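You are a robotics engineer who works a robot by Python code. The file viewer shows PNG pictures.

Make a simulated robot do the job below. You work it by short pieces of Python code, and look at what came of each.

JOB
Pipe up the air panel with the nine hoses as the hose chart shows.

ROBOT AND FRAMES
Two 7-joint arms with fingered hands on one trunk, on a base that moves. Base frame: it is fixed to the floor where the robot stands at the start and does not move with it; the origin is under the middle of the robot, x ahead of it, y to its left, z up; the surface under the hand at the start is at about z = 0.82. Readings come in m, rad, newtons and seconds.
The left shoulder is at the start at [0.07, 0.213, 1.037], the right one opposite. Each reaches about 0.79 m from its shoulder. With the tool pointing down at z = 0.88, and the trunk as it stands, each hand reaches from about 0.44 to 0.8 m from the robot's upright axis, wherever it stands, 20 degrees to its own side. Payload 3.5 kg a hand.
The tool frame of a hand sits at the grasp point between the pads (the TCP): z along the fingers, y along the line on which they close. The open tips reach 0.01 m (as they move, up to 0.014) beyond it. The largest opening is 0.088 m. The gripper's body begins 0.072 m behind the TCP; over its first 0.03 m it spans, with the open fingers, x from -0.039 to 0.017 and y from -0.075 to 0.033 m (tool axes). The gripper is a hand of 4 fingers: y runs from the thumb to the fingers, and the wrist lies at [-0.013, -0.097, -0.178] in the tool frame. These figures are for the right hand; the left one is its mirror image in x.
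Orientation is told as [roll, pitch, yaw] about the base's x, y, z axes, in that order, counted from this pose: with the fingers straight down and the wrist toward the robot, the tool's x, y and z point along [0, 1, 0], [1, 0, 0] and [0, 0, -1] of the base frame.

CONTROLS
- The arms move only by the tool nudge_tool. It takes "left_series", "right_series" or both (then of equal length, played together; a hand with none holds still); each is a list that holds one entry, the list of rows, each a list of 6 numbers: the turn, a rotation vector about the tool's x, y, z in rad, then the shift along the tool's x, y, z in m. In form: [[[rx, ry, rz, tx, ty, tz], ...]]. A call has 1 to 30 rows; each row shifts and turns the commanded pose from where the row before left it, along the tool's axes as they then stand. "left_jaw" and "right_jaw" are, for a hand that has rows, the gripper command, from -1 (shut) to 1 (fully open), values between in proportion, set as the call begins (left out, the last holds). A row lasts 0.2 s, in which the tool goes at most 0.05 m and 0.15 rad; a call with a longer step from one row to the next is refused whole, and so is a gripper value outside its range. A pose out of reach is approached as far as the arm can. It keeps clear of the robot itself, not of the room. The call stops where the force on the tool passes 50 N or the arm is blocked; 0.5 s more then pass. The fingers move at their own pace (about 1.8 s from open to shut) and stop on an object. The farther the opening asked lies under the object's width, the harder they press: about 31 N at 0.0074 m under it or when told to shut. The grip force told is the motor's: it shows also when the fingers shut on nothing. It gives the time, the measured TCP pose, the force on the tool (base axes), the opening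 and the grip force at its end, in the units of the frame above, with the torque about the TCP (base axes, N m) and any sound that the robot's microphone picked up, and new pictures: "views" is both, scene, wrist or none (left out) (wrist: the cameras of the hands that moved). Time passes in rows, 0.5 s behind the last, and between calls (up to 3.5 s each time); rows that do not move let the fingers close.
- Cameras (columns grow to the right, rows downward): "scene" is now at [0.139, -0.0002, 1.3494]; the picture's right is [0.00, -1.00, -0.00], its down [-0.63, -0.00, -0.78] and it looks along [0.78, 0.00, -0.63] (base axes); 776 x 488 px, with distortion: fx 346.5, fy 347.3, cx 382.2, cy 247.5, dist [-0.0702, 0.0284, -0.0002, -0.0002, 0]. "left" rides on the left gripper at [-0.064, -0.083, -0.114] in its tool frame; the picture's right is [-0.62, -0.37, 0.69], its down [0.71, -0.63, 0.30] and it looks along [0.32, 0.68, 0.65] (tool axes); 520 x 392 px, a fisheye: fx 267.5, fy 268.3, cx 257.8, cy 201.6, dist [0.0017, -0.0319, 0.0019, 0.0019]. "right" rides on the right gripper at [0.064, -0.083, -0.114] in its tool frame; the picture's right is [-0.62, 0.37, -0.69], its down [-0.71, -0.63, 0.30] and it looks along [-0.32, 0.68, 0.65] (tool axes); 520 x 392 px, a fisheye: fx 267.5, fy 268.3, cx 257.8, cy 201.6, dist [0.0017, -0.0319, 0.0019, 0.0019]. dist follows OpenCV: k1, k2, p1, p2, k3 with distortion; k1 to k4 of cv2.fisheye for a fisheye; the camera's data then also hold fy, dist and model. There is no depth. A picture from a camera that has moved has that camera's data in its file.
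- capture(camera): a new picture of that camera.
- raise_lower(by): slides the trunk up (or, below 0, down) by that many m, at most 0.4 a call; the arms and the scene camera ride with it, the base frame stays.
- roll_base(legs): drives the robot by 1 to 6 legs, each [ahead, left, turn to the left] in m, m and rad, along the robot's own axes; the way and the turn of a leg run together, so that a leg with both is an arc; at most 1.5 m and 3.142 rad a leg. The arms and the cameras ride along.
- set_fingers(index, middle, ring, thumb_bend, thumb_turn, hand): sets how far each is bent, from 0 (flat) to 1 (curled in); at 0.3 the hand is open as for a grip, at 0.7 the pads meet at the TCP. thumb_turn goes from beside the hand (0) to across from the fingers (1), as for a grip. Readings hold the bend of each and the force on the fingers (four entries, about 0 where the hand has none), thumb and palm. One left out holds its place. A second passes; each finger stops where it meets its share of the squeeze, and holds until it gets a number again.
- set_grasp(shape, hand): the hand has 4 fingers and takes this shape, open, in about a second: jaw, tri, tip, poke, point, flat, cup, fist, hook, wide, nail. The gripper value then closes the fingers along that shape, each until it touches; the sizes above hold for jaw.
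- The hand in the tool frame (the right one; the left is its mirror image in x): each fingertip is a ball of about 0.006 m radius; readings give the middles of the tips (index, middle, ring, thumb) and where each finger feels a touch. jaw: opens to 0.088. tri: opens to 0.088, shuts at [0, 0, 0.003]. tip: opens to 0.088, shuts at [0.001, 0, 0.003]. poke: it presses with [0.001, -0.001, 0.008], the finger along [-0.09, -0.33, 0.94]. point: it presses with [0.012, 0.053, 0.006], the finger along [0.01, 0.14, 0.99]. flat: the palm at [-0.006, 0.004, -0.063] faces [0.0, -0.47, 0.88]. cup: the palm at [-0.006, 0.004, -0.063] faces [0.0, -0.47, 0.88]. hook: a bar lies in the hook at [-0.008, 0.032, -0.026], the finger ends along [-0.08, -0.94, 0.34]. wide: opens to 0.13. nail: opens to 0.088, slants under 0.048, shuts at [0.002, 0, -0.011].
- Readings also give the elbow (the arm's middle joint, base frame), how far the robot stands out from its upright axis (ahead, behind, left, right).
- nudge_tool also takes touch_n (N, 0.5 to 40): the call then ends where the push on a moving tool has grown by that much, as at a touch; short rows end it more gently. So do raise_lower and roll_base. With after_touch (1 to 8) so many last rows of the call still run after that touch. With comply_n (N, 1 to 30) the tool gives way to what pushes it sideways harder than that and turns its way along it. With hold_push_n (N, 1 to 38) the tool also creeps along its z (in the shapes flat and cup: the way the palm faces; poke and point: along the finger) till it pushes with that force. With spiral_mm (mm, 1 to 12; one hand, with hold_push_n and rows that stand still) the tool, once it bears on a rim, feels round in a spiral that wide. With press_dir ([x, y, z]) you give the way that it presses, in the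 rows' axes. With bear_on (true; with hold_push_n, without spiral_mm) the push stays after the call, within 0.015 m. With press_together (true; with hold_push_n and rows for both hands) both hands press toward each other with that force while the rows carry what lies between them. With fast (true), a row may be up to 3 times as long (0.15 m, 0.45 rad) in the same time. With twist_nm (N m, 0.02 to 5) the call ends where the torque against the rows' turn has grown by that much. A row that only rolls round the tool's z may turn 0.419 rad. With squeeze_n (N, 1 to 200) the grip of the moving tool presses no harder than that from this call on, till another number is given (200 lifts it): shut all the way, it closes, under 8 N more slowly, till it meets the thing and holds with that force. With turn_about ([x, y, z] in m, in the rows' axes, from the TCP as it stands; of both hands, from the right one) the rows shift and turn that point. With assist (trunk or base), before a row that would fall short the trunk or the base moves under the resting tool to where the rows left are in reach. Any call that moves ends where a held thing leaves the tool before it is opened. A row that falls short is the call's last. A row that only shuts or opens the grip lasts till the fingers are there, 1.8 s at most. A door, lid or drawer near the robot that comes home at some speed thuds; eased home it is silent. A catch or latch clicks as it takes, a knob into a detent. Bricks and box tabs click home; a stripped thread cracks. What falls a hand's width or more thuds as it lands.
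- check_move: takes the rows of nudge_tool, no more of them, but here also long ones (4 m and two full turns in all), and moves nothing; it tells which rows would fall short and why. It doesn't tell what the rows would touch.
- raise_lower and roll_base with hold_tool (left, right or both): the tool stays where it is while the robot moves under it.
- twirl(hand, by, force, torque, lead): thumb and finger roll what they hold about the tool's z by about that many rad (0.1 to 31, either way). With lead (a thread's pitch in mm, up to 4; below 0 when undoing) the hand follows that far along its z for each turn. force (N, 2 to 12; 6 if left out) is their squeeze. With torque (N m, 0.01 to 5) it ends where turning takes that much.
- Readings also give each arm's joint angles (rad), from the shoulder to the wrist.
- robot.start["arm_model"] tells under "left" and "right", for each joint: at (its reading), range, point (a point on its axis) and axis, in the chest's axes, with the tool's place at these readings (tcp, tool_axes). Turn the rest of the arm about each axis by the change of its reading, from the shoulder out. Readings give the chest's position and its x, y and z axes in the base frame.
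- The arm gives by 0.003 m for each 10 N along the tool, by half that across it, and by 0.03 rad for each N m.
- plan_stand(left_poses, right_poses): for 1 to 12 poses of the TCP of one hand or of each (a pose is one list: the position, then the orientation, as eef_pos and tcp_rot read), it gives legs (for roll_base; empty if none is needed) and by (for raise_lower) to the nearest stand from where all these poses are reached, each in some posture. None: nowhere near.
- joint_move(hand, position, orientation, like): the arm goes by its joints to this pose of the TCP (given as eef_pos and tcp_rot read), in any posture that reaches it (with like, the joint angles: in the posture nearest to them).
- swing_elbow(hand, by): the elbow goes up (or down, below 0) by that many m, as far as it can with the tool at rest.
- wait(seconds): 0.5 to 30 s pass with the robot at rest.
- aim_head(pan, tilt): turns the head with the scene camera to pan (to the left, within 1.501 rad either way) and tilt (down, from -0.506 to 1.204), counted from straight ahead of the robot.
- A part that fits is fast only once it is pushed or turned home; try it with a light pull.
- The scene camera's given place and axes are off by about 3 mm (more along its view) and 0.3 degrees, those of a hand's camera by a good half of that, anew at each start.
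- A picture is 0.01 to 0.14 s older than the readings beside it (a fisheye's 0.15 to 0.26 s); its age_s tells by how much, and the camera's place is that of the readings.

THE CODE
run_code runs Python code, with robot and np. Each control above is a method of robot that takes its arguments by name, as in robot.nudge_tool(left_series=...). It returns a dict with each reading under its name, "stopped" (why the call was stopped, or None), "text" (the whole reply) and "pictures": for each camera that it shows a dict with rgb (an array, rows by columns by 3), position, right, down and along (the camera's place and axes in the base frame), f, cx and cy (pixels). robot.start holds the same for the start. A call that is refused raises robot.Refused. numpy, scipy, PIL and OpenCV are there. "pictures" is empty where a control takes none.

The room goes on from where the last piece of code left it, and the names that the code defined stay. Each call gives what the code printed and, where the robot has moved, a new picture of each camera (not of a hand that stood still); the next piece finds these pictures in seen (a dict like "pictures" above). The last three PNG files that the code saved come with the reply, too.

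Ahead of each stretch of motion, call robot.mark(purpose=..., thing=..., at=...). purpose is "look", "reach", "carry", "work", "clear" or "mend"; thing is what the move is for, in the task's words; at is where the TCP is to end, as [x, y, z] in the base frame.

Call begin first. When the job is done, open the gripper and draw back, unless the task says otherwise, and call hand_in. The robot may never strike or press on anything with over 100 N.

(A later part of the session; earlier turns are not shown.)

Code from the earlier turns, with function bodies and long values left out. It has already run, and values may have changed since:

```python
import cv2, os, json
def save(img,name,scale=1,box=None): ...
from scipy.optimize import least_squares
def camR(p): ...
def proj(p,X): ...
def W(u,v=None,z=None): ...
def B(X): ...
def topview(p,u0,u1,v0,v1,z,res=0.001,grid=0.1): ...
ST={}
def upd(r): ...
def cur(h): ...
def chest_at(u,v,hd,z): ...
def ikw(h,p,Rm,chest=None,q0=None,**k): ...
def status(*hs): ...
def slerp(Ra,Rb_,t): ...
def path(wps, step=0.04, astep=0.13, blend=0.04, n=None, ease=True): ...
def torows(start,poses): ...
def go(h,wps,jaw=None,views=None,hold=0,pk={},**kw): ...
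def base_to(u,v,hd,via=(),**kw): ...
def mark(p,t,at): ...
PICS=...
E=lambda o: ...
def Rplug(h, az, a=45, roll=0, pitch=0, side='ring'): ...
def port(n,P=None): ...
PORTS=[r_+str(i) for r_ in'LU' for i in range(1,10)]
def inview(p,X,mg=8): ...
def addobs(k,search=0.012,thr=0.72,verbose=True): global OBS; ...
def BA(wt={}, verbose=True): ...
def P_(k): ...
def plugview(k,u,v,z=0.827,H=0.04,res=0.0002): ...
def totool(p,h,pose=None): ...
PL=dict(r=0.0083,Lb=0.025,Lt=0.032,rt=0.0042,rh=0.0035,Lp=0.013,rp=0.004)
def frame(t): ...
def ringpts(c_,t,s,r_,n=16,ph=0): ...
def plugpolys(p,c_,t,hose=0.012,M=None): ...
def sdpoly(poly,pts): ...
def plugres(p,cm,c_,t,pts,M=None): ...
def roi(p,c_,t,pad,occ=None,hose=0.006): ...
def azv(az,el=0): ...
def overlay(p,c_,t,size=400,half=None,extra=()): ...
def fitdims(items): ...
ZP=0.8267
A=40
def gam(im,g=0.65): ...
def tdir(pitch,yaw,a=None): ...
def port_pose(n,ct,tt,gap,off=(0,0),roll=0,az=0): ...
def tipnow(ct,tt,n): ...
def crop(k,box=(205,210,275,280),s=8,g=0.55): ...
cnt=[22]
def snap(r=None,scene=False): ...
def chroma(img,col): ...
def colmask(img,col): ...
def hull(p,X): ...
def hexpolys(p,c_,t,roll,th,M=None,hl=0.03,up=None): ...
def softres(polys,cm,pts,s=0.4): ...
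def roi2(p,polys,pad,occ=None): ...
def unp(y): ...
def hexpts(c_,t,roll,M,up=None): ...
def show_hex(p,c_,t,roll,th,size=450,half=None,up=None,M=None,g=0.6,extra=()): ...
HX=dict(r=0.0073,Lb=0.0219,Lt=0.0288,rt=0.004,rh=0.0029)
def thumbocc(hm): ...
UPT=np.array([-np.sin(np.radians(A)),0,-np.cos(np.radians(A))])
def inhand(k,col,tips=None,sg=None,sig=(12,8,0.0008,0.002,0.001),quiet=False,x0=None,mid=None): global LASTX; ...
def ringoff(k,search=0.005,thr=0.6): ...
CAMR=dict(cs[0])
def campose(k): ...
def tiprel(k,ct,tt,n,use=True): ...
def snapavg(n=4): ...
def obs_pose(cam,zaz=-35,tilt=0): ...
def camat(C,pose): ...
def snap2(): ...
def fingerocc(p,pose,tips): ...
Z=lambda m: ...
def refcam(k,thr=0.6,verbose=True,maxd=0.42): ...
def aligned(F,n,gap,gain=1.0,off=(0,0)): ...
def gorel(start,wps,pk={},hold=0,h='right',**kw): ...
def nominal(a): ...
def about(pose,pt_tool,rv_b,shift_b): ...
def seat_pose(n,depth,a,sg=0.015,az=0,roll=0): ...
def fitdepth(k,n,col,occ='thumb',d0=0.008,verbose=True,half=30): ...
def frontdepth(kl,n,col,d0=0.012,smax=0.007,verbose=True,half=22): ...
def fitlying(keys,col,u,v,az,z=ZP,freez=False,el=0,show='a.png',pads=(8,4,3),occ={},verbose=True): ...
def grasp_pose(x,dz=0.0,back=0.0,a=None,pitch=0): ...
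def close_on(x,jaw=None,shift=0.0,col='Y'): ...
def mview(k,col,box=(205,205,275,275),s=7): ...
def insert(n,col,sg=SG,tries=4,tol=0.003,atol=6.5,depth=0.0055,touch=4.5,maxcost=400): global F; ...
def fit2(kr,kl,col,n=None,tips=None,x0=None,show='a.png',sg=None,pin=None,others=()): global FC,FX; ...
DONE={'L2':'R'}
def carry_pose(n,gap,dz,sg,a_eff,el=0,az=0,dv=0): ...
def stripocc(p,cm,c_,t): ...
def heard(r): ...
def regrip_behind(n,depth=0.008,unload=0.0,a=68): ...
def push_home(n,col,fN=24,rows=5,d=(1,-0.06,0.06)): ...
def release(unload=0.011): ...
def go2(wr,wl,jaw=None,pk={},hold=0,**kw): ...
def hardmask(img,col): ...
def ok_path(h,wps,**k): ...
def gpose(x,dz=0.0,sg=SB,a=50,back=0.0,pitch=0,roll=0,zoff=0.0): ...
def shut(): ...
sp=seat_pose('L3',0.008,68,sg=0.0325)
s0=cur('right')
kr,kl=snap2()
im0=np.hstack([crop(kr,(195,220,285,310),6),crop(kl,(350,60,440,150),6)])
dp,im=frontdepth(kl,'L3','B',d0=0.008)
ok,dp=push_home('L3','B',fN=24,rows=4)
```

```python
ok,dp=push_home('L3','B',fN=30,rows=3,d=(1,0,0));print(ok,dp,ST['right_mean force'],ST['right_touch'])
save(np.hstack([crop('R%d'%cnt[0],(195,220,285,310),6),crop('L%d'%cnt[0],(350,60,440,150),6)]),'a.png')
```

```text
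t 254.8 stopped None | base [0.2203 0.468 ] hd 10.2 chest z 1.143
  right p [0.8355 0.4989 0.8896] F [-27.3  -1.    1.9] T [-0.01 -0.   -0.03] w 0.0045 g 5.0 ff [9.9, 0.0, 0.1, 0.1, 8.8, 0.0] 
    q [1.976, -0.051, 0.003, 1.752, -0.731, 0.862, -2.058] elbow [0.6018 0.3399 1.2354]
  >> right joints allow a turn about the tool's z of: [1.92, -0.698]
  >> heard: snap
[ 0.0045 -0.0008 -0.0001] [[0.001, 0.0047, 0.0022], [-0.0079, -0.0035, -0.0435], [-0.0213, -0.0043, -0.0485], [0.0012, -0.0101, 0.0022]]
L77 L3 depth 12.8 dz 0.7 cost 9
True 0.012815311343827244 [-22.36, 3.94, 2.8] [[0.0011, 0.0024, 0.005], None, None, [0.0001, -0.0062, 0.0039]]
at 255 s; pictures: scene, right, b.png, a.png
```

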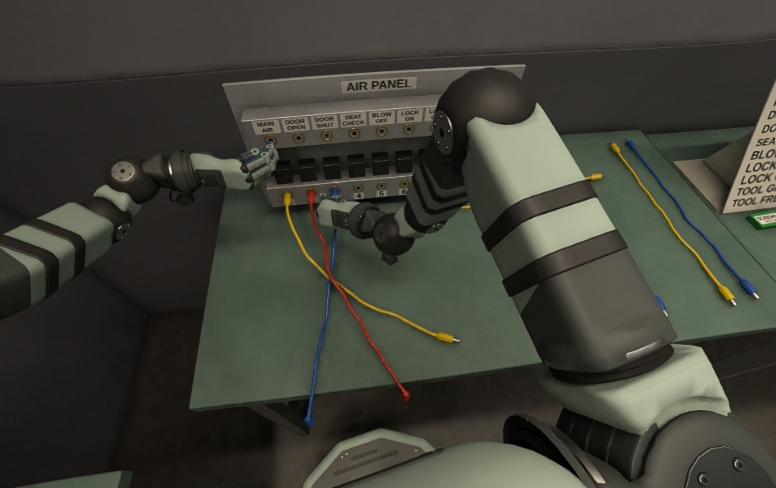

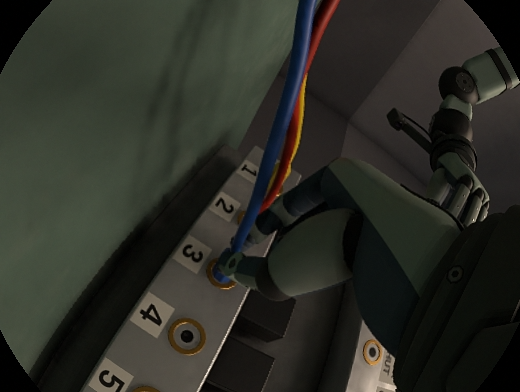

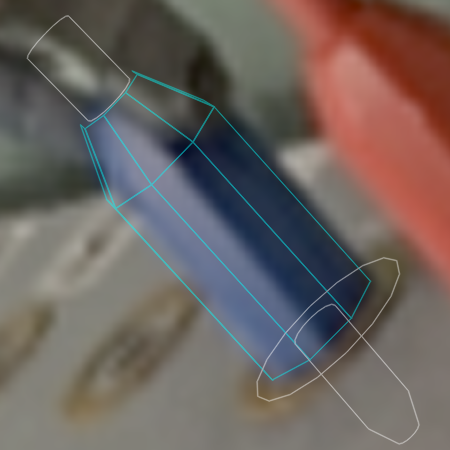

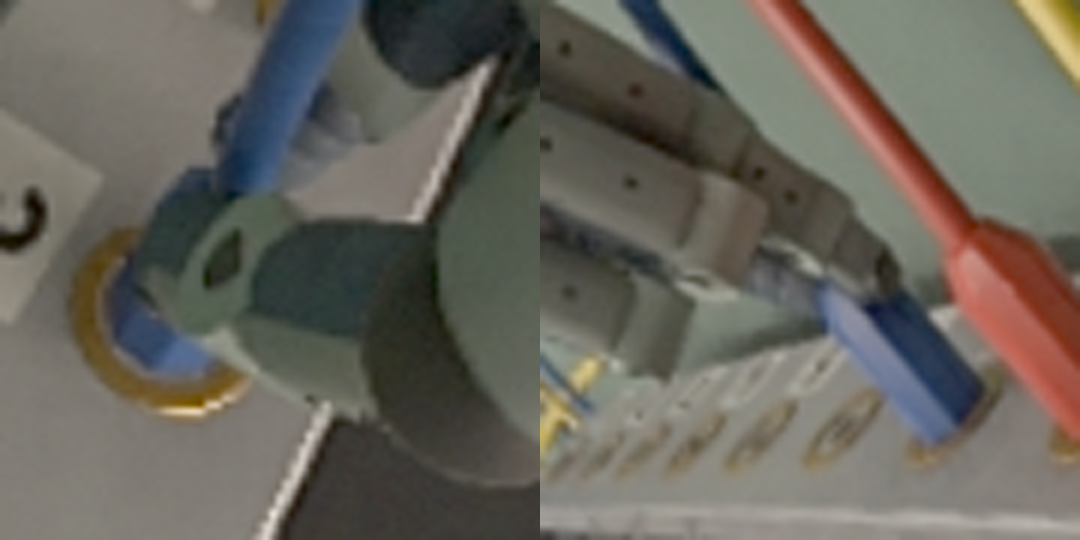

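```python
DONE['L3']='B'
for n,c in(('L1','Y'),('L2','R'),('L3','B')): frontdepth('L77',n,c,d0=0.013,smax=0.005)
def thumb2(img,col):
    f=cv2.GaussianBlur(img.astype(np.float32),(0,0),0.6);Rr,G,Bb=f[...,0],f[...,1],f[...,2];s=Rr+G+Bb+15
    hm=hardmask(img,col)
    g=(((G-Rr)/s>0.004)|(s<95))&~hm
    reg=np.zeros(g.shape,np.uint8);cv2.fillPoly(reg,[np.array([(217,254),(222,246),(232,241),(246,241),(262,246),(290,240),(300,305),(262,292),(240,282),(224,274),(217,264)])],1)
    core=np.zeros(g.shape,np.uint8);cv2.fillPoly(core,[np.array([(226,257),(236,251),(250,254),(280,256),(280,280),(255,275),(238,269),(228,265)])],1)
    m=((g&(reg>0))|((core>0)&~hm)).astype(np.uint8)
    m=cv2.morphologyEx(m,cv2.MORPH_CLOSE,np.ones((3,3),np.uint8));m=cv2.morphologyEx(m,cv2.MORPH_OPEN,np.ones((2,2),np.uint8))
    n,lab=cv2.connectedComponents(m);m=(lab==lab[262,250]).astype(np.uint8)
    m=cv2.dilate(m,np.ones((3,3),np.uint8))
    return m
ims=[]
for k in('R67','R70','R71','R72','R73','R76'):
    im=PICS[k]['rgb'];m=thumb2(im,'B');c=crop(k,(205,225,285,305),5);mm=cv2.resize(m[225:305,205:285],None,fx=5,fy=5,interpolation=cv2.INTER_NEAREST)
    cs,_=cv2.findContours(mm,cv2.RETR_LIST,cv2.CHAIN_APPROX_NONE);cv2.drawContours(c,cs,-1,(255,0,0),1)
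    mm=cv2.resize(np.uint8(colmask(im,'B')[225:305,205:285]>0.5),None,fx=5,fy=5,interpolation=cv2.INTER_NEAREST)
    cs,_=cv2.findContours(mm,cv2.RETR_LIST,cv2.CHAIN_APPROX_NONE);cv2.drawContours(c,cs,-1,(255,255,0),1);ims.append(c)
save(np.vstack([np.hstack(ims[:3]),np.hstack(ims[3:])]),'a.png')
```

```text
L77 L1 depth 15.9 dz 1.3 cost 177
L77 L2 depth 13.9 dz 1.3 cost 20
L77 L3 depth 12.8 dz 0.7 cost 9
at 255 s; pictures: a.png
```

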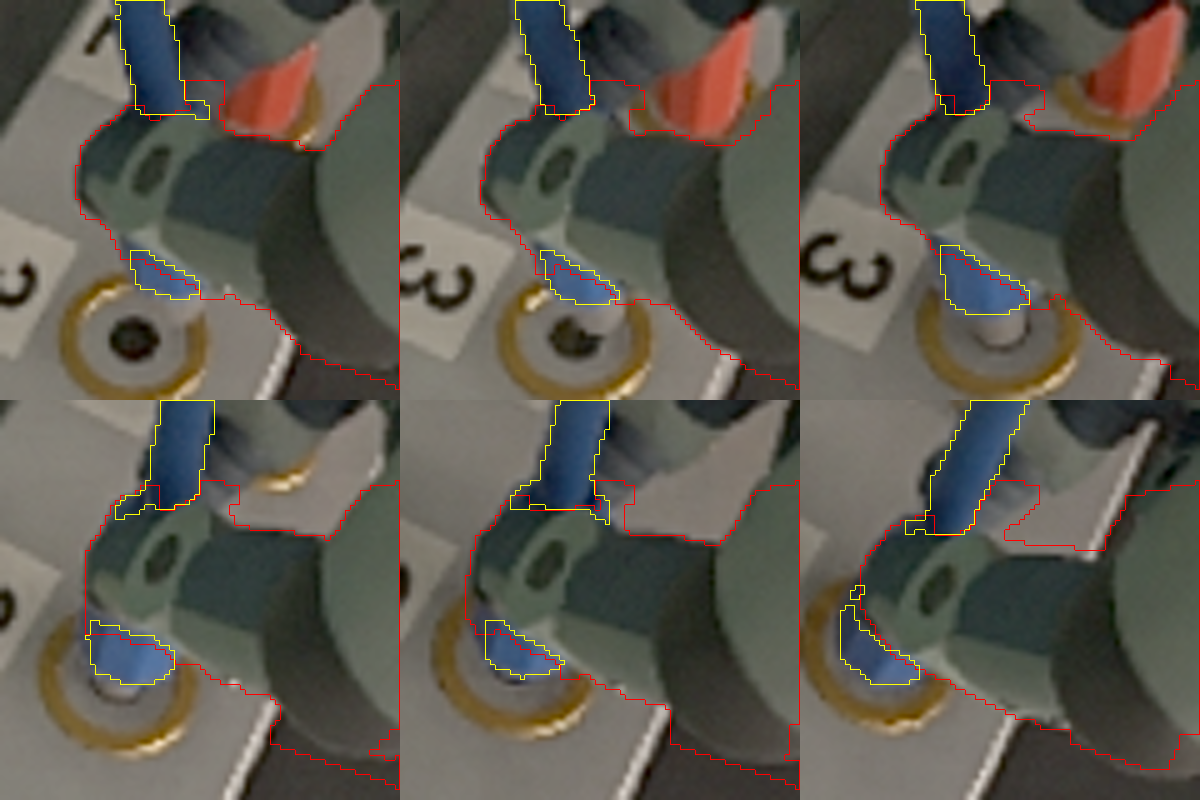

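```python
def ringocc(p,names):
    m=np.zeros(p['rgb'].shape[:2],np.uint8)
    for n in names:
        if not inview(p,W(port(n)),5): continue
        a=np.zeros_like(m);cv2.fillPoly(a,[np.round(proj(p,ringpts(W(port(n)),W(1,0,0),0,0.0108))*8).astype(np.int32)],1,shift=3)
        cv2.fillPoly(a,[np.round(proj(p,ringpts(W(port(n)),W(1,0,0),0,0.0062))*8).astype(np.int32)],0,shift=3);m|=a
    return m
def fit3(kr,kl,col,n=None,tips=None,x0=None,show='a.png',sg=0.033,sigs=0.003,d0=None,ysig=10):
    pr,pl=refcam(kr,verbose=False),refcam(kl,verbose=False);tips=np.array(tips if tips is not None else ST['right_fingertips'])
    tR=camR(pr)@camR(CAMR).T;tp=np.array(pr['position'])-tR@CAMR['position'];mid=(tips[0]+tips[3])/2;up=tR@UPT
    cmr,cml=colmask(pr['rgb'],col),colmask(pl['rgb'],col)
    ocr=thumb2(pr['rgb'],col)&(cmr<0.9);oc0=np.zeros_like(ocr)
    if col=='Y':
        for q,oc,cm in((pr,ocr,cmr),(pl,oc0,cml)):
            f=cv2.GaussianBlur(q['rgb'].astype(np.float32),(0,0),0.5)
            oc|=ringocc(q,[m for m in PORTS if np.linalg.norm(port(m)-port(n))<0.11])&(f[...,1]<0.82*f[...,0])
    for m in DONE:
        if m==n: continue
        for q,oc in((pl,oc0),(pr,ocr)):
            if np.linalg.norm(port(m)-port(n))<0.12 and ((q is pl and port(m)[1]>port(n)[1]) or DONE[m]==col):
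                mm=np.zeros_like(ocr)
                for poly in hexpolys(q,W(port(m)),W(1,0,0),0,W(azv(0,8)),hl=0.02): cv2.fillConvexPoly(mm,np.round(poly).astype(np.int32),1)
                oc|=cv2.dilate(mm,np.ones((3,3),np.uint8))
    def geo(x):
        t=tdir(x[0],x[1]);w=np.cross([0,1.,0],t);w/=np.linalg.norm(w)
        return tp+tR@(mid+np.array([0,x[2],0])+w*x[3]+t*x[4]),tR@t,x[5],tR@tdir(x[0]+x[6],x[1]+x[7])
    def geol(x):
        c_,t,ro,th=geo(x);return c_+camR(pl)[:,:2]@x[8:10],t,ro,th
    if x0 is None:
        starts=[]
        for az,el in (d0 or [(0,3),(0,15),(0,-10)]):
            d=tR.T@W(azv(az,el));starts.append([np.degrees(np.arctan2(d[2],-d[0]))-A,np.degrees(np.arcsin(d[1]))*0.5,0.0008,0.0,sg,0,-3,0,0,0])
    else: starts=[x0]
    best=None
    for st in starts:
        x=np.array(st,float)
        for pad,sm in((8,1.3),(4,0.6),(3,0.4),(3,0.4)):
            gl=geol(x);g=cv2.GaussianBlur(pl['rgb'].astype(np.float32).mean(2),(0,0),0.6)
            a0,a1=proj(pl,gl[0]-gl[1]*HX['Lt']),proj(pl,gl[0]);ax=a1-a0;yy,xx=np.mgrid[:g.shape[0],:g.shape[1]];Sc=((xx-a0[0])*ax[0]+(yy-a0[1])*ax[1])/(ax@ax)
            ocl=((Sc<0.3)&(cml<0.9)).astype(np.uint8)|oc0
            a_=roi2(pr,hexpolys(pr,*geo(x),hl=0.012,up=up),pad,ocr);b_=roi2(pl,hexpolys(pl,*gl,hl=0.004,up=up),pad,ocl)
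            def f(x):
                return np.r_[softres(hexpolys(pr,*geo(x),up=up),cmr,a_,sm)/0.3,softres(hexpolys(pl,*geol(x),up=up),cml,b_,sm)/0.2,x[0]/25,x[1]/ysig,(x[2]-0.0004)/0.001,x[3]/0.002,(x[4]-sg)/sigs,x[5]/8,(x[6]+3)/8,x[7]/8,x[8:10]/0.0004]
            s=least_squares(f,x,x_scale=[3,3,.001,.001,.001,5,5,5,.001,.001],max_nfev=15);x=s.x
        if best is None or s.cost<best.cost: best=s
        if best.cost<45: break
    s=best;x=s.x
    c_,t,ro,th=geo(x);cl=geol(x)[0]
    d=B(t);e=B((c_+cl)/2+t*PL['Lp'])-port(n)
    print(kr,'pitch %.1f yaw %.1f dy %.1f dw %.1f s %.1f'%(x[0],x[1],*(x[2:5]*1000)),'gapL',np.round(x[8:]*1000,1),'cost %.0f'%s.cost,'| tip rel',n,np.round(e*1000,1),'az %.1f el %.1f'%(np.degrees(np.arctan2(d[1],d[0])),np.degrees(np.arcsin(d[2]))))
    ex=[[proj(q,ringpts(W(port(n)),W(1,0,0),0,0.0035))] for q in(pr,pl)]
    im=np.hstack([show_hex(pr,c_,t,ro,th,size=450,half=36,up=up,extra=ex[0]),show_hex(pl,cl,t,ro,th,size=450,half=36,up=up,extra=ex[1])])
    if show: save(im,show)
    global FX,FC;FX=x;FC=s.cost
    return dict(ct=tR.T@(c_-tp),tt=tR.T@t,e=e,t=d,tool=(tp,tR),c=B(c_),pl=pl,cl=cl,tw=t,im=im,mid=mid)
tp0=[[0.0007,0.0081,0.0027],0,0,[-0.0004,-0.007,0.0017]];tp0=[tp0[0]]*3+[tp0[3]]
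ims=[fit3('R%d'%i,'L%d'%i,'B','L3',tips=tp0,sg=0.031,show=None)['im'] for i in(67,70,71,72)]
save(np.vstack([np.hstack(ims[:2]),np.hstack(ims[2:])]),'a.png')
```

```text
R67 pitch 0.1 yaw -1.3 dy 0.4 dw 1.0 s 28.8 gapL [-0.1  0.4] cost 63 | tip rel L3 [-14.5   2.    7.2] az -1.3 el 9.9
R70 pitch -3.5 yaw -4.2 dy 1.6 dw 0.6 s 29.6 gapL [ 0.  -0.1] cost 45 | tip rel L3 [-6.5  0.9  4.5] az -0.4 el 7.8
R71 pitch -5.8 yaw -7.9 dy 0.9 dw 0.8 s 28.5 gapL [-0.1  0.4] cost 57 | tip rel L3 [2.8 0.2 1.2] az -4.1 el 9.6
R72 pitch 13.4 yaw -1.6 dy -0.0 dw 0.8 s 28.4 gapL [-0.6  1.6] cost 116 | tip rel L3 [3.3 1.5 1.6] az -1.7 el 5.0
at 255 s; pictures: a.png
```

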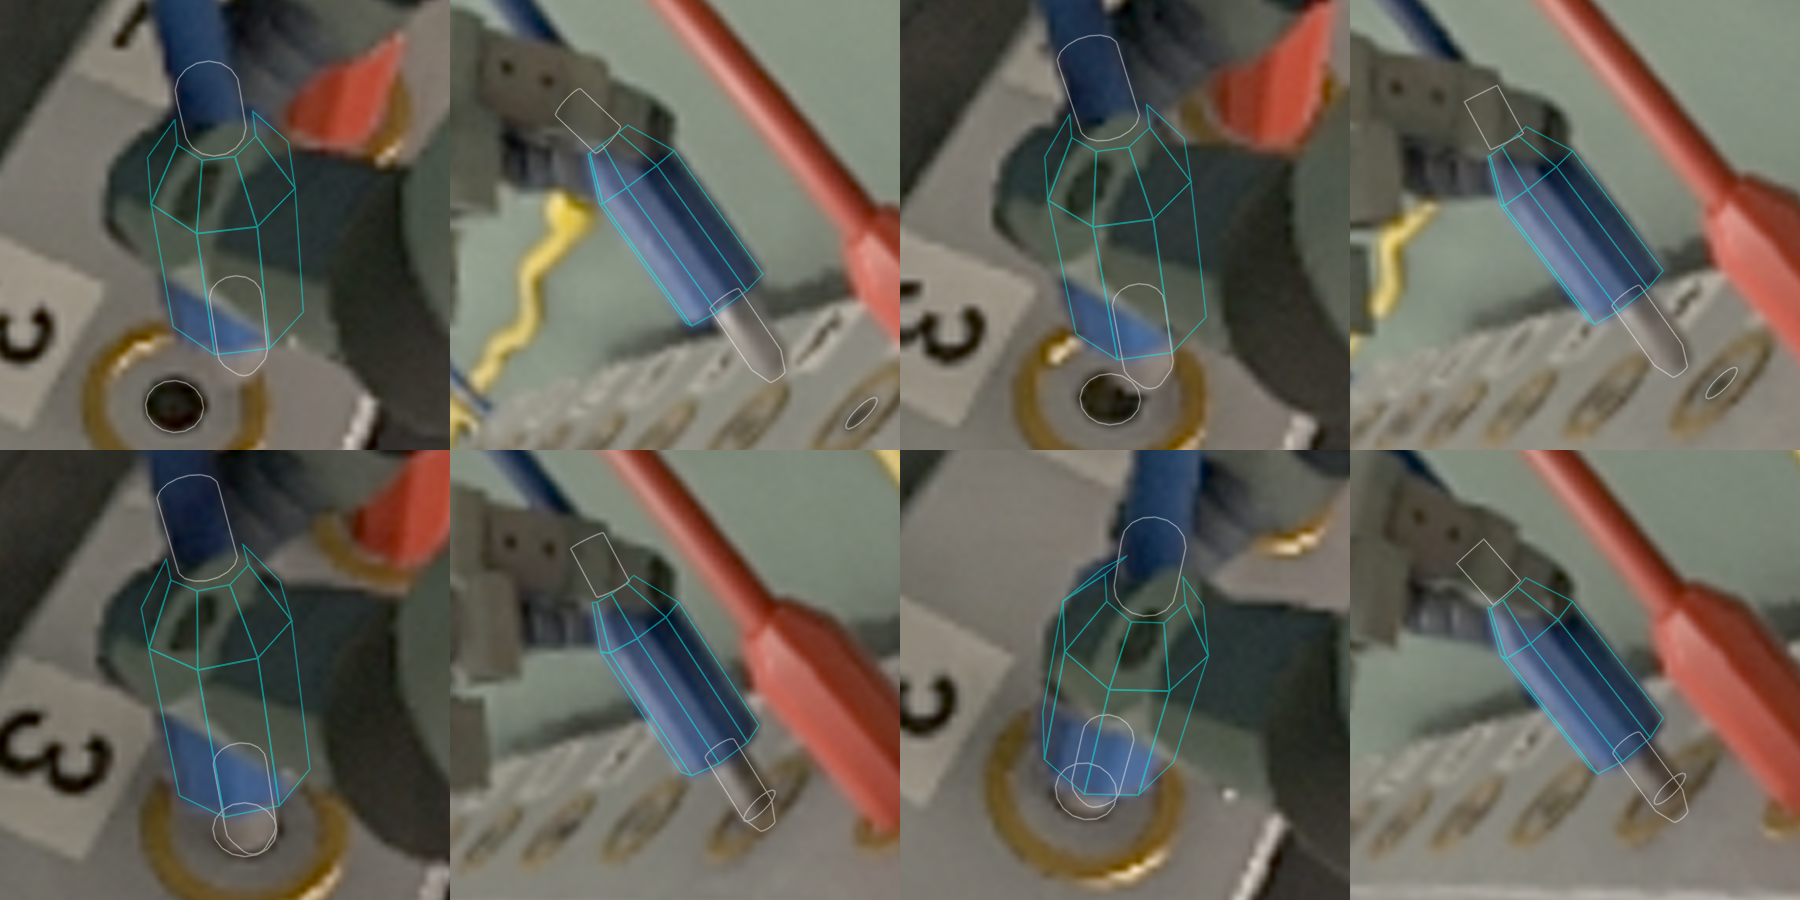

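```python
xb=np.array([1.010,-0.003,-1,ZP,0,0,0])
SB=0.035
g=gpose(xb,sg=SB)
for v0 in(0.3,0.25,0.2,0.15,0.1):
    for hd in(10,):
        q,e,el=ikw('right',*g,chest=chest_at(0.2245,v0,hd,1.143))
        print(v0,hd,np.round(q,2),np.round(e,4),el)
print([j['range'] for j in robot.start['arm_model']['right']['joints']] if 'joints' in robot.start['arm_model']['right'] else robot.start['arm_model']['right'].keys())
```

```text
0.3 10 [ 1.21  0.65  0.96  0.26 -0.49 -0.82 -2.26] 0.0002 [ 0.5802 -0.0153  1.0413]
0.25 10 [ 1.29  0.57  0.37  0.28 -0.86 -0.45 -1.73] 0.0001 [ 0.5874 -0.0546  1.0478]
0.2 10 [ 1.48  0.42 -0.14  0.54 -0.93 -0.03 -1.53] 0.0001 [ 0.6093 -0.0752  1.0917]
0.15 10 [ 1.57  0.32 -0.14  0.73 -0.84  0.04 -1.58] 0.0 [ 0.6192 -0.095   1.1156]
0.1 10 [ 1.61  0.23 -0.09  0.81 -0.74  0.08 -1.59] 0.0001 [ 0.6232 -0.1176  1.1265]
dict_keys(['at', 'range', 'point', 'axis', 'slides', 'tcp', 'tool_axes'])
at 255 s; pictures: none, as the robot has not moved
```

```python
def leave(wps,jaw=-0.55,**kw):
    s0=cur('right');Fu=-B(ST['right_contact_force'])[0];un=max(Fu,0)*0.0005
    c0=(s0[0]+W(un,0,0),s0[1])   # where the command stands
    w1=(s0[0]+W(-0.001,0,0),s0[1]);w2=(s0[0]+W(-0.012,0,0.016),s0[1])
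    rows=torows(c0,path([c0,w1],n=2,ease=False)+path([w1,w2]+list(wps),step=0.035,blend=0.03))
    r=upd(robot.nudge_tool(right_series=[rows],right_jaw=jaw,**kw))
    if r['stopped']: print('STOPPED',r['stopped'])
    return r
Rm=Rplug('right',-1,50)
w=(W(0.79,0.40,0.955),Rm)
mark('clear','let go of the blue hose at port 3',w[0])
r=leave([(W(0.795,0.485,0.945),slerp(cur('right')[1],Rm,0.5)),w],jaw=-0.55);status('right')
kr,kl=snap2()
for n,c in(('L2','R'),('L3','B')): frontdepth(kl,n,c,d0=0.013,smax=0.007)
mark('reach','far plug of the next blue hose',gpose(xb,sg=SB)[0])
r=base_to(0.22,0.18,10);status('right','left')
k=snap(r,scene=True)
save(topview(P_('S%d'%cnt[0]),0.42,1.1,-0.4,0.7,0.826),'a.png')
```

```text
t 257.7 stopped None | base [0.2204 0.468 ] hd 10.1 chest z 1.142
  right p [0.7903 0.3971 0.9571] F [-0.3 -0.2  0. ] T [-0.02 -0.01 -0.01] w 0.02 g 0.1 ff [0.0, 0.1, 0.0, 0.1, 0.1, 0.1] 
    q [2.388, 0.141, -0.195, 2.108, -0.801, 0.466, -1.998] elbow [0.5514 0.2653 1.3348]
  >> right joints allow a turn about the tool's z of: [1.047, -1.047]
L78 L2 depth 14.1 dz 1.0 cost 16
L78 L3 depth 12.8 dz 1.2 cost 13
t 260.2 stopped None | base [0.2214 0.1717] hd 10.3 chest z 1.1433
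  right p [0.7912 0.1013 0.9561] F [-0.4 -0.1 -0.3] T [ 0.    0.   -0.01] w 0.02 g 0.0 ff [0.0, 0.1, 0.1, 0.1, 0.0, 0.0] 
    q [2.388, 0.141, -0.195, 2.11, -0.801, 0.468, -1.998] elbow [ 0.5523 -0.0293  1.3367]
  left p [0.8263 0.3011 1.0364] F [-0.2  0.3  0.6] T [ 0.   -0.01  0.01] w 0.0027 g 0.1 ff [0.0, 0.0, 0.0, 0.1, 0.1, 0.0] 
    q [1.656, 0.482, 0.895, 1.084, -0.829, -0.85, -2.702] elbow [0.4986 0.5626 1.1499]
at 260 s; pictures: scene, right, left, a.png
```

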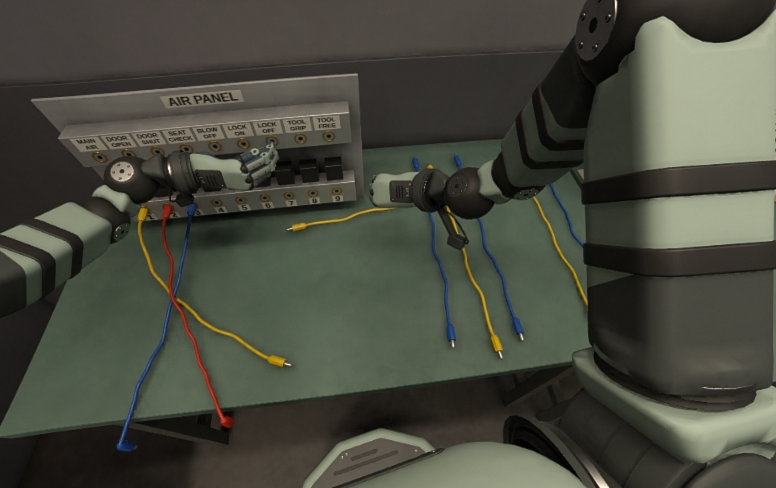

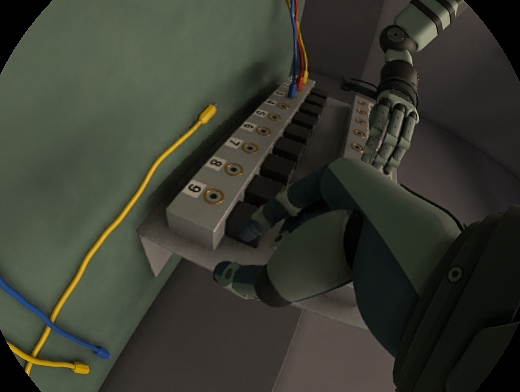

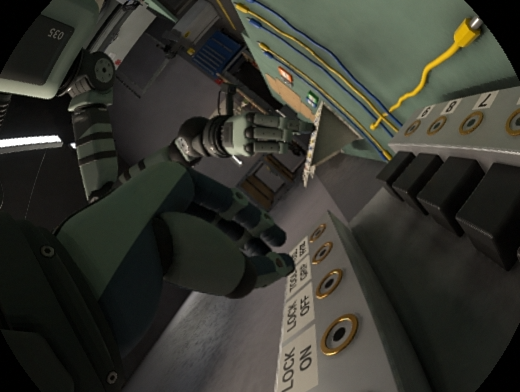

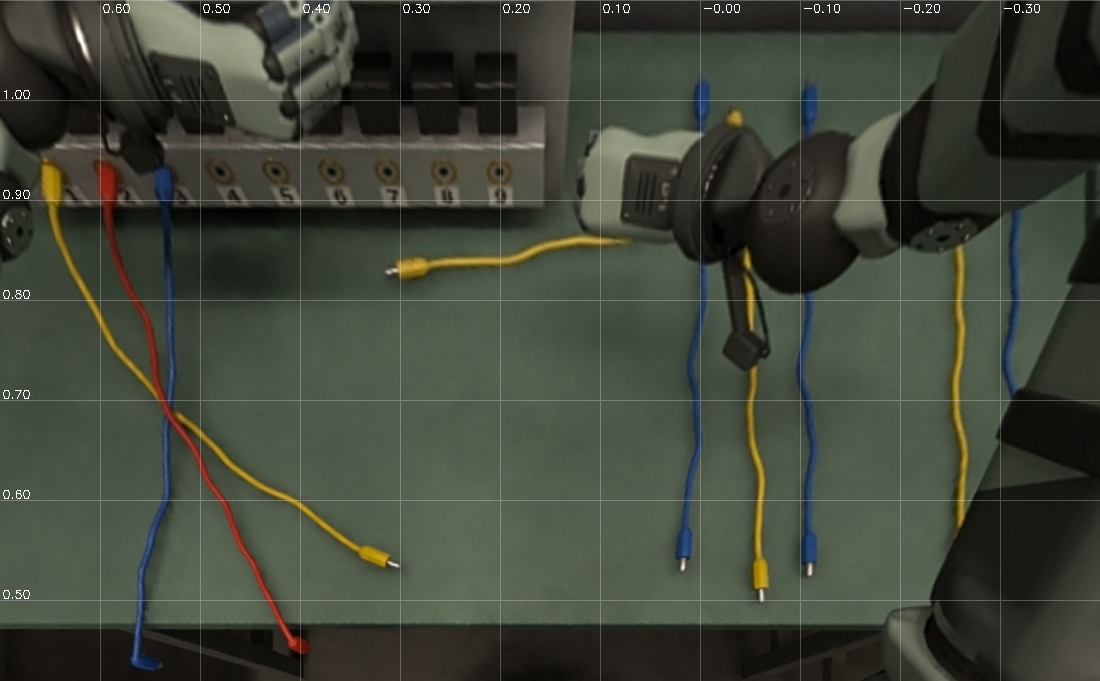

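```python
i=cnt[0]
xb=fitlying(['S%d'%i,'R%d'%i],'B',1.010,-0.003,-1,show='b.png');xb[3:5]=ZP,0
h=gpose(xb,dz=0.022,sg=SB)
wps=[(W(0.86,0.02,0.93),h[1]),h]
if ok_path('right',wps):
    r=go('right',wps,jaw=-0.64,views='wrist',hold=1,pk=dict(step=0.04,blend=0.06));status('right')
    k=snap();xb=fitlying([k],'B',*xb[:3],show='a.png');save(crop(k,(150,200,310,360),5),'c.png')
```

```text
plug [ 1.01   -0.0028 -1.328   0.8263 -0.1537  1.8922  0.2629] cost 49
t 262.7 stopped None | base [0.2214 0.1717] hd 10.3 chest z 1.1427
  right p [0.973  0.0017 0.8511] F [ 0.6  0.3 -0.3] T [-0.   -0.03  0.  ] w 0.0139 g 0.2 ff [0.0, 0.0, 0.0, 0.1, 0.0, 0.0] 
    q [1.672, 0.398, -0.084, 0.843, -0.829, -0.021, -1.684] elbow [ 0.6142 -0.0854  1.1424]
  >> right joints allow a turn about the tool's z of: [3.84, -2.793]
plug [ 1.0161  0.0008 -1.4616  0.825   0.2028 -0.944   1.5391] cost 76
at 263 s; pictures: scene, right, b.png, a.png, c.png
```

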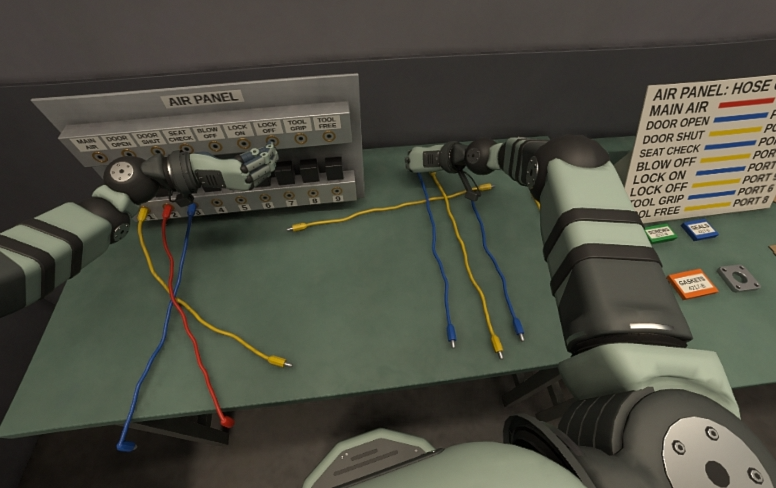

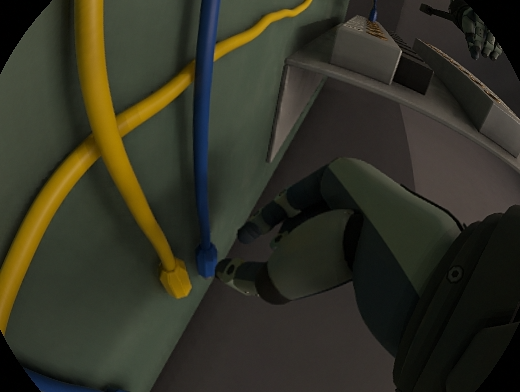

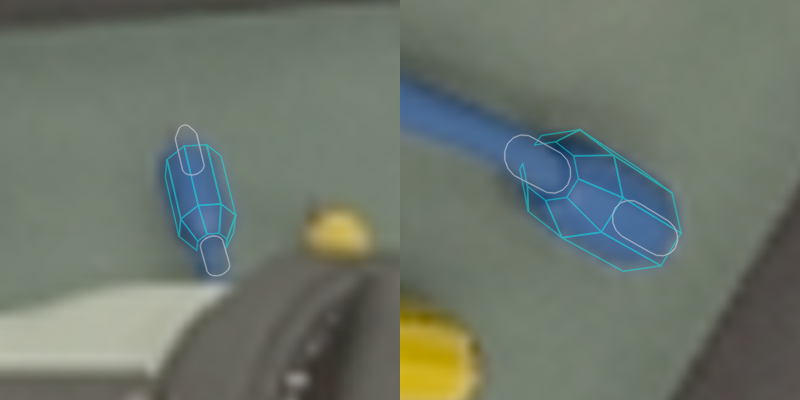

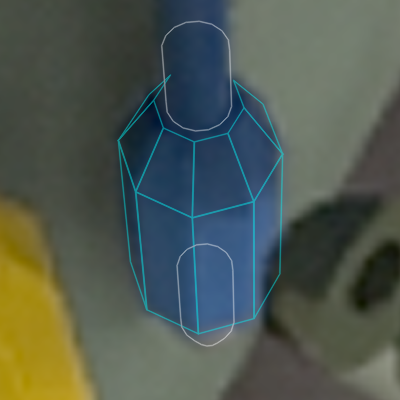

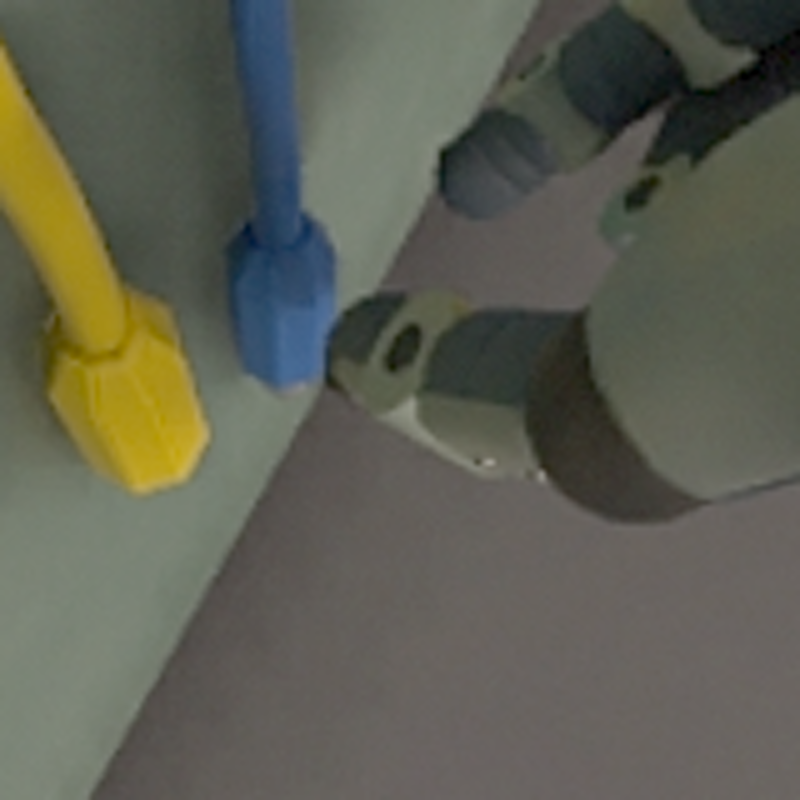

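```python
def fitflat(keys,col,u,v,az,z=ZP,el=0,show='a.png',pads=(8,4,3),occ={}):
    ps=[P_(k) for k in keys];cms=[colmask(p['rgb'],col) for p in ps]
    x=np.array([u,v,az,0,0],float)
    geo=lambda x:(W(x[0],x[1],z),W(azv(x[2],el)),0,W(azv(x[2]+x[3],el+x[4])))
    for pad in pads:
        rois=[roi2(p,hexpolys(p,*geo(x),hl=0.006),pad,occ.get(k)) for k,p in zip(keys,ps)];sm=0.4 if pad<5 else pad/6
        f=lambda x:np.concatenate([softres(hexpolys(p,*geo(x)),cm,pts,sm)/0.3 for p,cm,pts in zip(ps,cms,rois)]+[[x[3]/10,x[4]/10]])
        s=least_squares(f,x,x_scale=[.001,.001,3,5,5],max_nfev=30);x=s.x
    if show: save(np.hstack([show_hex(p,*geo(x),size=400) for p in ps]),show)
    print('plug',np.round(x,4),'cost %.0f'%s.cost)
    return np.array([x[0],x[1],x[2],z,el,x[3],x[4]])
xb=fitflat([k],'B',1.010,-0.003,-1,show=None)
xb=fitflat([k,'R%d'%i,'S%d'%i],'B',1.010,-0.003,-1)
g=gpose(xb,sg=SB,zoff=0.0)
r=go('right',[g],pk=dict(step=0.009),hold=1);status('right');print('aim',B(g[0]))
k0=snap()
r=shut();k=snap()
save(np.hstack([crop(k0,(190,200,290,300),6),crop(k,(190,200,290,300),6)]),'b.png')
```

```text
plug [ 1.0105 -0.0015  1.1034 -8.5384  2.7025] cost 113
plug [ 1.0099 -0.0019  0.5712 -1.159  -1.4641] cost 176
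t 264.3 stopped None | base [0.2214 0.1717] hd 10.3 chest z 1.1427
  right p [ 0.9741 -0.0039  0.8288] F [ 0.1 -0.5  1.4] T [0.01 0.   0.  ] w 0.014 g 0.1 ff [0.5, 0.1, 0.0, 0.1, 0.5, 0.0] 
    q [1.55, 0.419, -0.044, 0.677, -0.864, -0.08, -1.665] elbow [ 0.6119 -0.0954  1.1109]
  >> right joints allow a turn about the tool's z of: [3.84, -2.793]
aim [ 0.9726 -0.0023  0.8286]
t 265.0 stopped None | base [0.2214 0.1717] hd 10.3 chest z 1.1436
  right p [ 0.9733 -0.0018  0.8291] F [-1.   0.5  2.9] T [ 0.01 -0.04 -0.03] w 0.0 g 0.0 ff [2.3, 0.0, 0.0, 0.0, 0.0, 0.0] 
    q [1.552, 0.419, -0.044, 0.681, -0.866, -0.08, -1.665] elbow [ 0.6119 -0.0954  1.1109]
  >> right joints allow a turn about the tool's z of: [3.84, -2.793]
[[0.0006, 0.01, 0.0046], [-0.0079, -0.0031, -0.0404], [-0.0214, -0.0059, -0.047], [-0.0001, -0.0077, 0.0031]] [[0.0025, 0.0123, 0.0111], None, None, None]
at 265 s; pictures: scene, right, a.png, b.png
```

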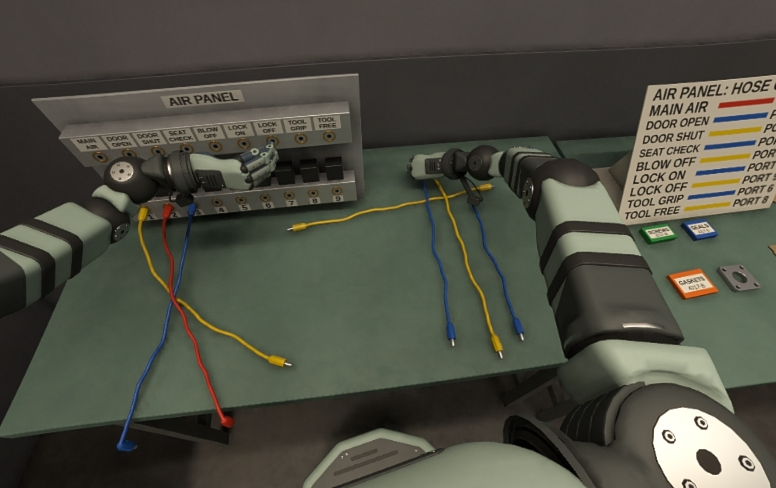

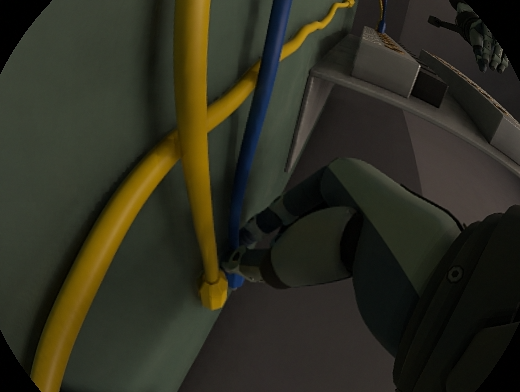

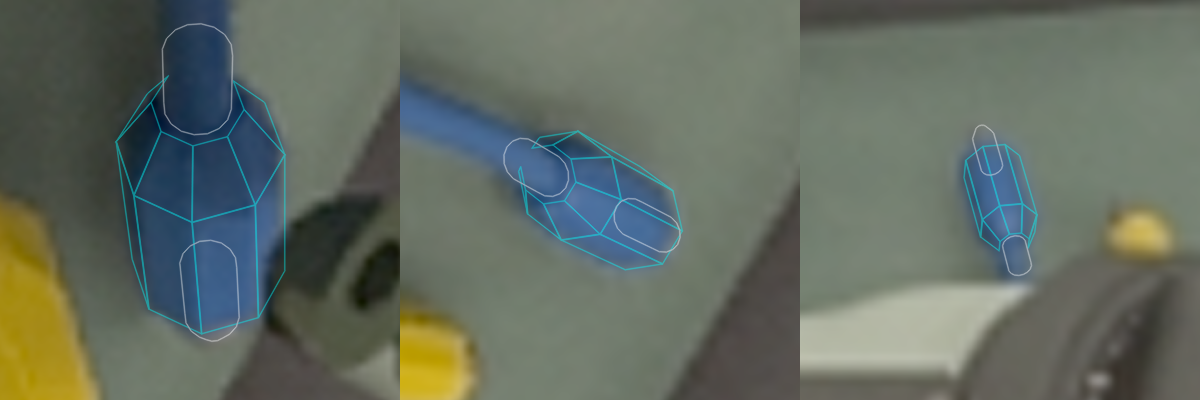

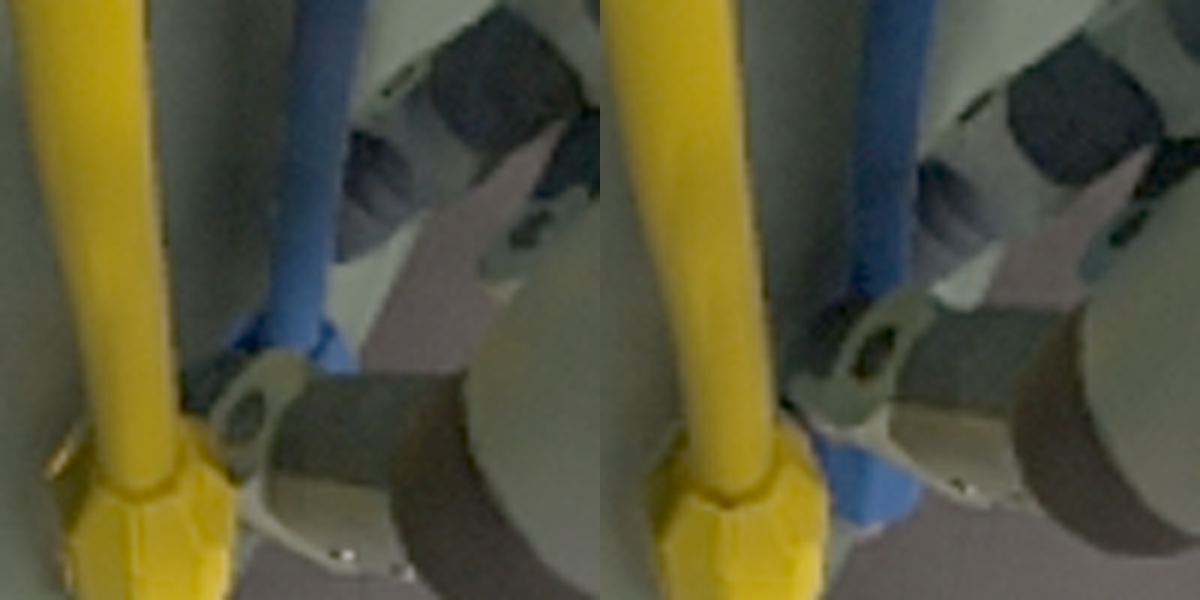

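```python
s0=cur('right')
r=gorel(s0,[(s0[0]+W(0,0,0.0012),s0[1])],pk=dict(n=1,ease=False),hold=2);status('right');print(ST['right_fingertips'],ST['right_touch'],ST['right_bend'])
k=snap();save(crop(k,(190,200,290,300),6),'b.png')
```

```text
t 266.7 stopped None | base [0.2215 0.1716] hd 10.3 chest z 1.1436
  right p [ 0.9728 -0.003   0.8292] F [-0.8  0.6  2.8] T [ 0.02  0.   -0.03] w 0.0 g 30.8 ff [1.8, 0.0, 0.0, 0.0, 0.1, 0.0] 
    q [1.555, 0.419, -0.045, 0.684, -0.864, -0.079, -1.665] elbow [ 0.6134 -0.0916  1.1104]
  >> right joints allow a turn about the tool's z of: [3.84, -2.793]
[[0.0008, 0.0083, 0.0057], [-0.0076, -0.0023, -0.0494], [-0.0207, -0.005, -0.0542], [-0.0007, -0.0034, 0.0037]] [[0.0038, 0.0111, 0.0108], None, None, None] [0.63, 1.0, 1.0, 0.7, 1.0]
at 267 s; pictures: scene, b.png
```

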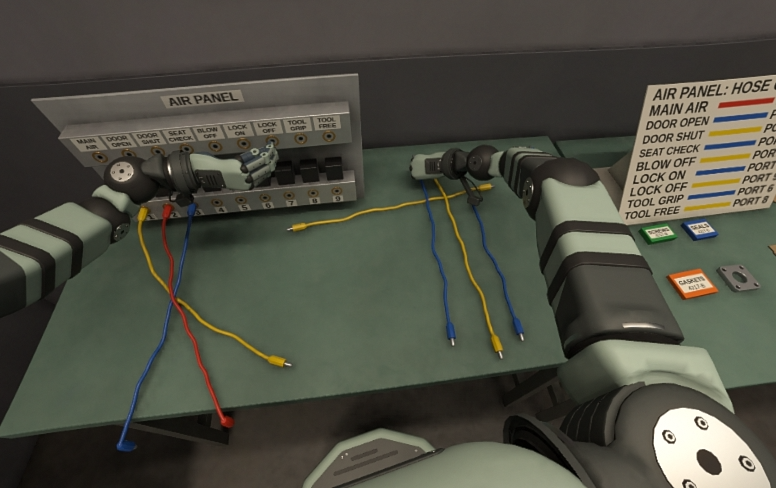

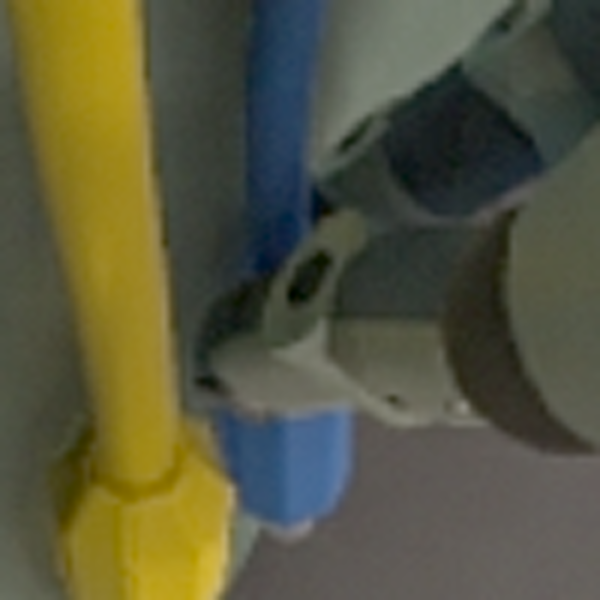

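```python
h=grasp_pose(xb,dz=0.014)
mark('mend','blue hose for port 4: grip the plug body',grasp_pose(xb)[0])
s0=cur('right')
rows=[[0.]*6]+torows(s0,path([s0,(s0[0]+W(0.002,0,0.012),s0[1]),h],step=0.012,blend=0.008))+[[0.]*6]
r=upd(robot.nudge_tool(right_series=[rows],right_jaw=-0.57,squeeze_n=20));status('right');print(ST['right_fingertips'])
k=snap();oc=thumb2(PICS[k]['rgb'],'B')
xb2=fitflat([k],'B',*xb[:3]);save(crop(k,(170,190,290,310),5),'b.png')
```

```text
t 269.3 stopped None | base [0.2214 0.1717] hd 10.3 chest z 1.1433
  right p [ 0.9955 -0.0034  0.8416] F [-0.1 -0.  -0.1] T [-0.05 -0.02  0.04] w 0.0179 g 0.0 ff [0.0, 0.0, 0.0, 0.1, 0.1, 0.0] 
    q [1.367, 0.435, 0.265, 0.284, -0.794, -0.419, -1.628] elbow [ 0.6053 -0.0905  1.0622]
  >> right joints allow a turn about the tool's z of: [3.84, -0.524]
[[-0.0001, 0.015, 0.0039], [-0.0071, -0.0031, -0.0392], [-0.0208, -0.0052, -0.0452], [-0.0006, -0.0158, 0.0015]]
plug [  1.0088  -0.0011   6.5704 -17.0973   0.3777] cost 106
at 269 s; pictures: scene, right, a.png, b.png
```

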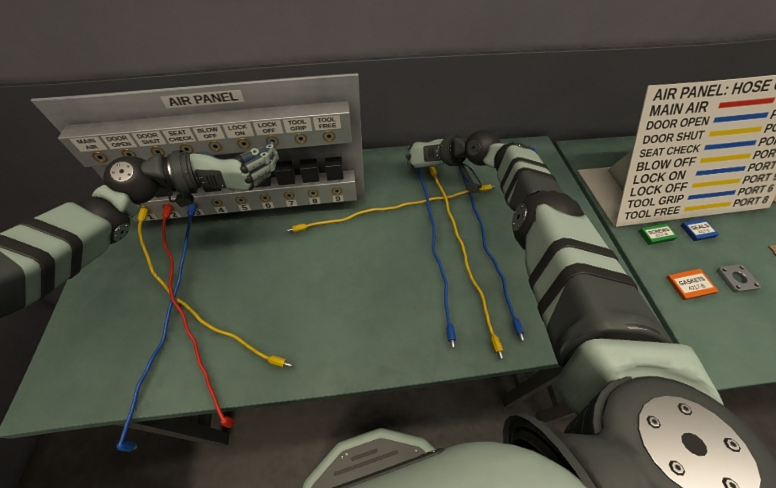

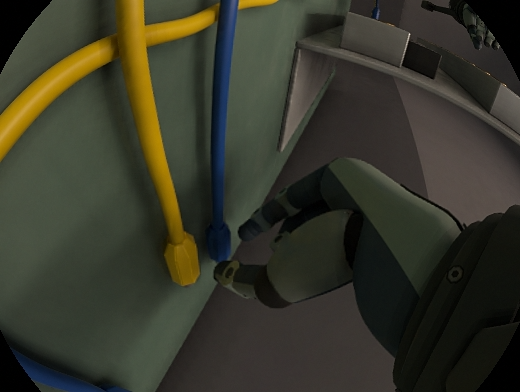

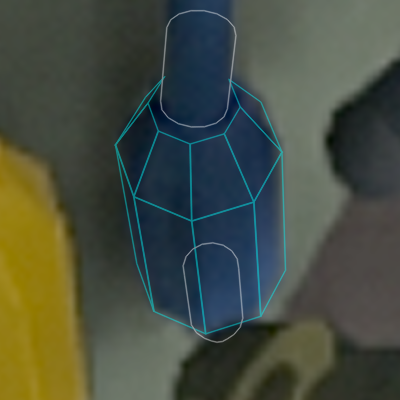

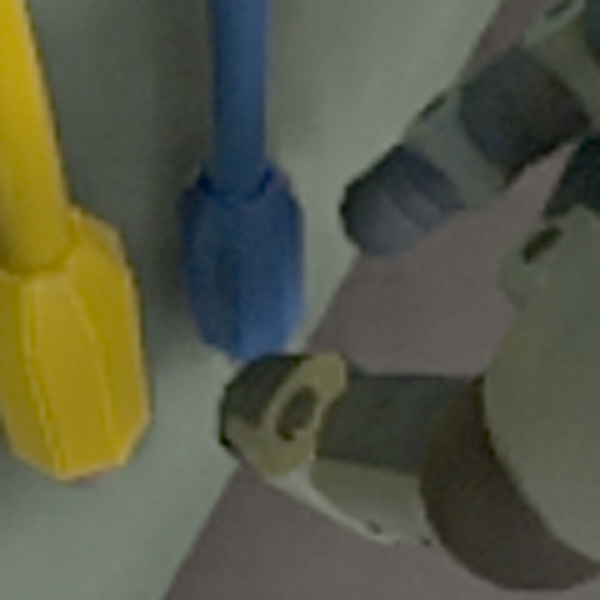

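```python
xb[:3]=1.009,-0.0018,1.0
print(B(grasp_pose(xb)[0]))
ct,tt=close_on(xb,col='B');print(ST['right_touch'])
```

```text
[ 0.9928 -0.0021  0.8293]
t 270.7 stopped None | base [0.2214 0.1717] hd 10.3 chest z 1.1433
  right p [ 0.9915 -0.001   0.8314] F [-1.  -0.2  0.7] T [0.02 0.   0.03] w 0.018 g 0.1 ff [0.0, 0.0, 0.1, 0.1, 0.0, 0.1] 
    q [1.344, 0.435, 0.297, 0.284, -0.782, -0.426, -1.656] elbow [ 0.6017 -0.0917  1.056 ]
  >> right joints allow a turn about the tool's z of: [3.84, -0.524]
aim [ 0.9928 -0.0021  0.8293]
t 272.2 stopped None | base [0.2214 0.1717] hd 10.3 chest z 1.1433
  right p [ 0.9916 -0.0011  0.8316] F [0.8 0.3 0.8] T [-0.02 -0.01 -0.01] w 0.005 g 20.0 ff [20.1, 0.1, 0.1, 0.0, 20.2, 0.1] 
    q [1.344, 0.435, 0.297, 0.284, -0.78, -0.426, -1.656] elbow [ 0.6017 -0.0917  1.056 ]
  >> right joints allow a turn about the tool's z of: [3.84, -0.524]
[[0.0017, 0.0081, 0.0041], [-0.0065, -0.003, -0.0462], [-0.0212, -0.0058, -0.0511], [0.0002, -0.0109, 0.0027]]
R85 pitch 8.1 yaw -5.6 dy -0.2 dw 1.4 s 17.2 roll 8 hose -8 -5 cost 208 sd [1.  2.1] tip [-18.7  -4.6  27.4]
[[0.0011, 0.0063, 0.0039], None, None, [-0.0002, -0.0074, 0.0022]]
at 272 s; pictures: scene, right, a.png
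```

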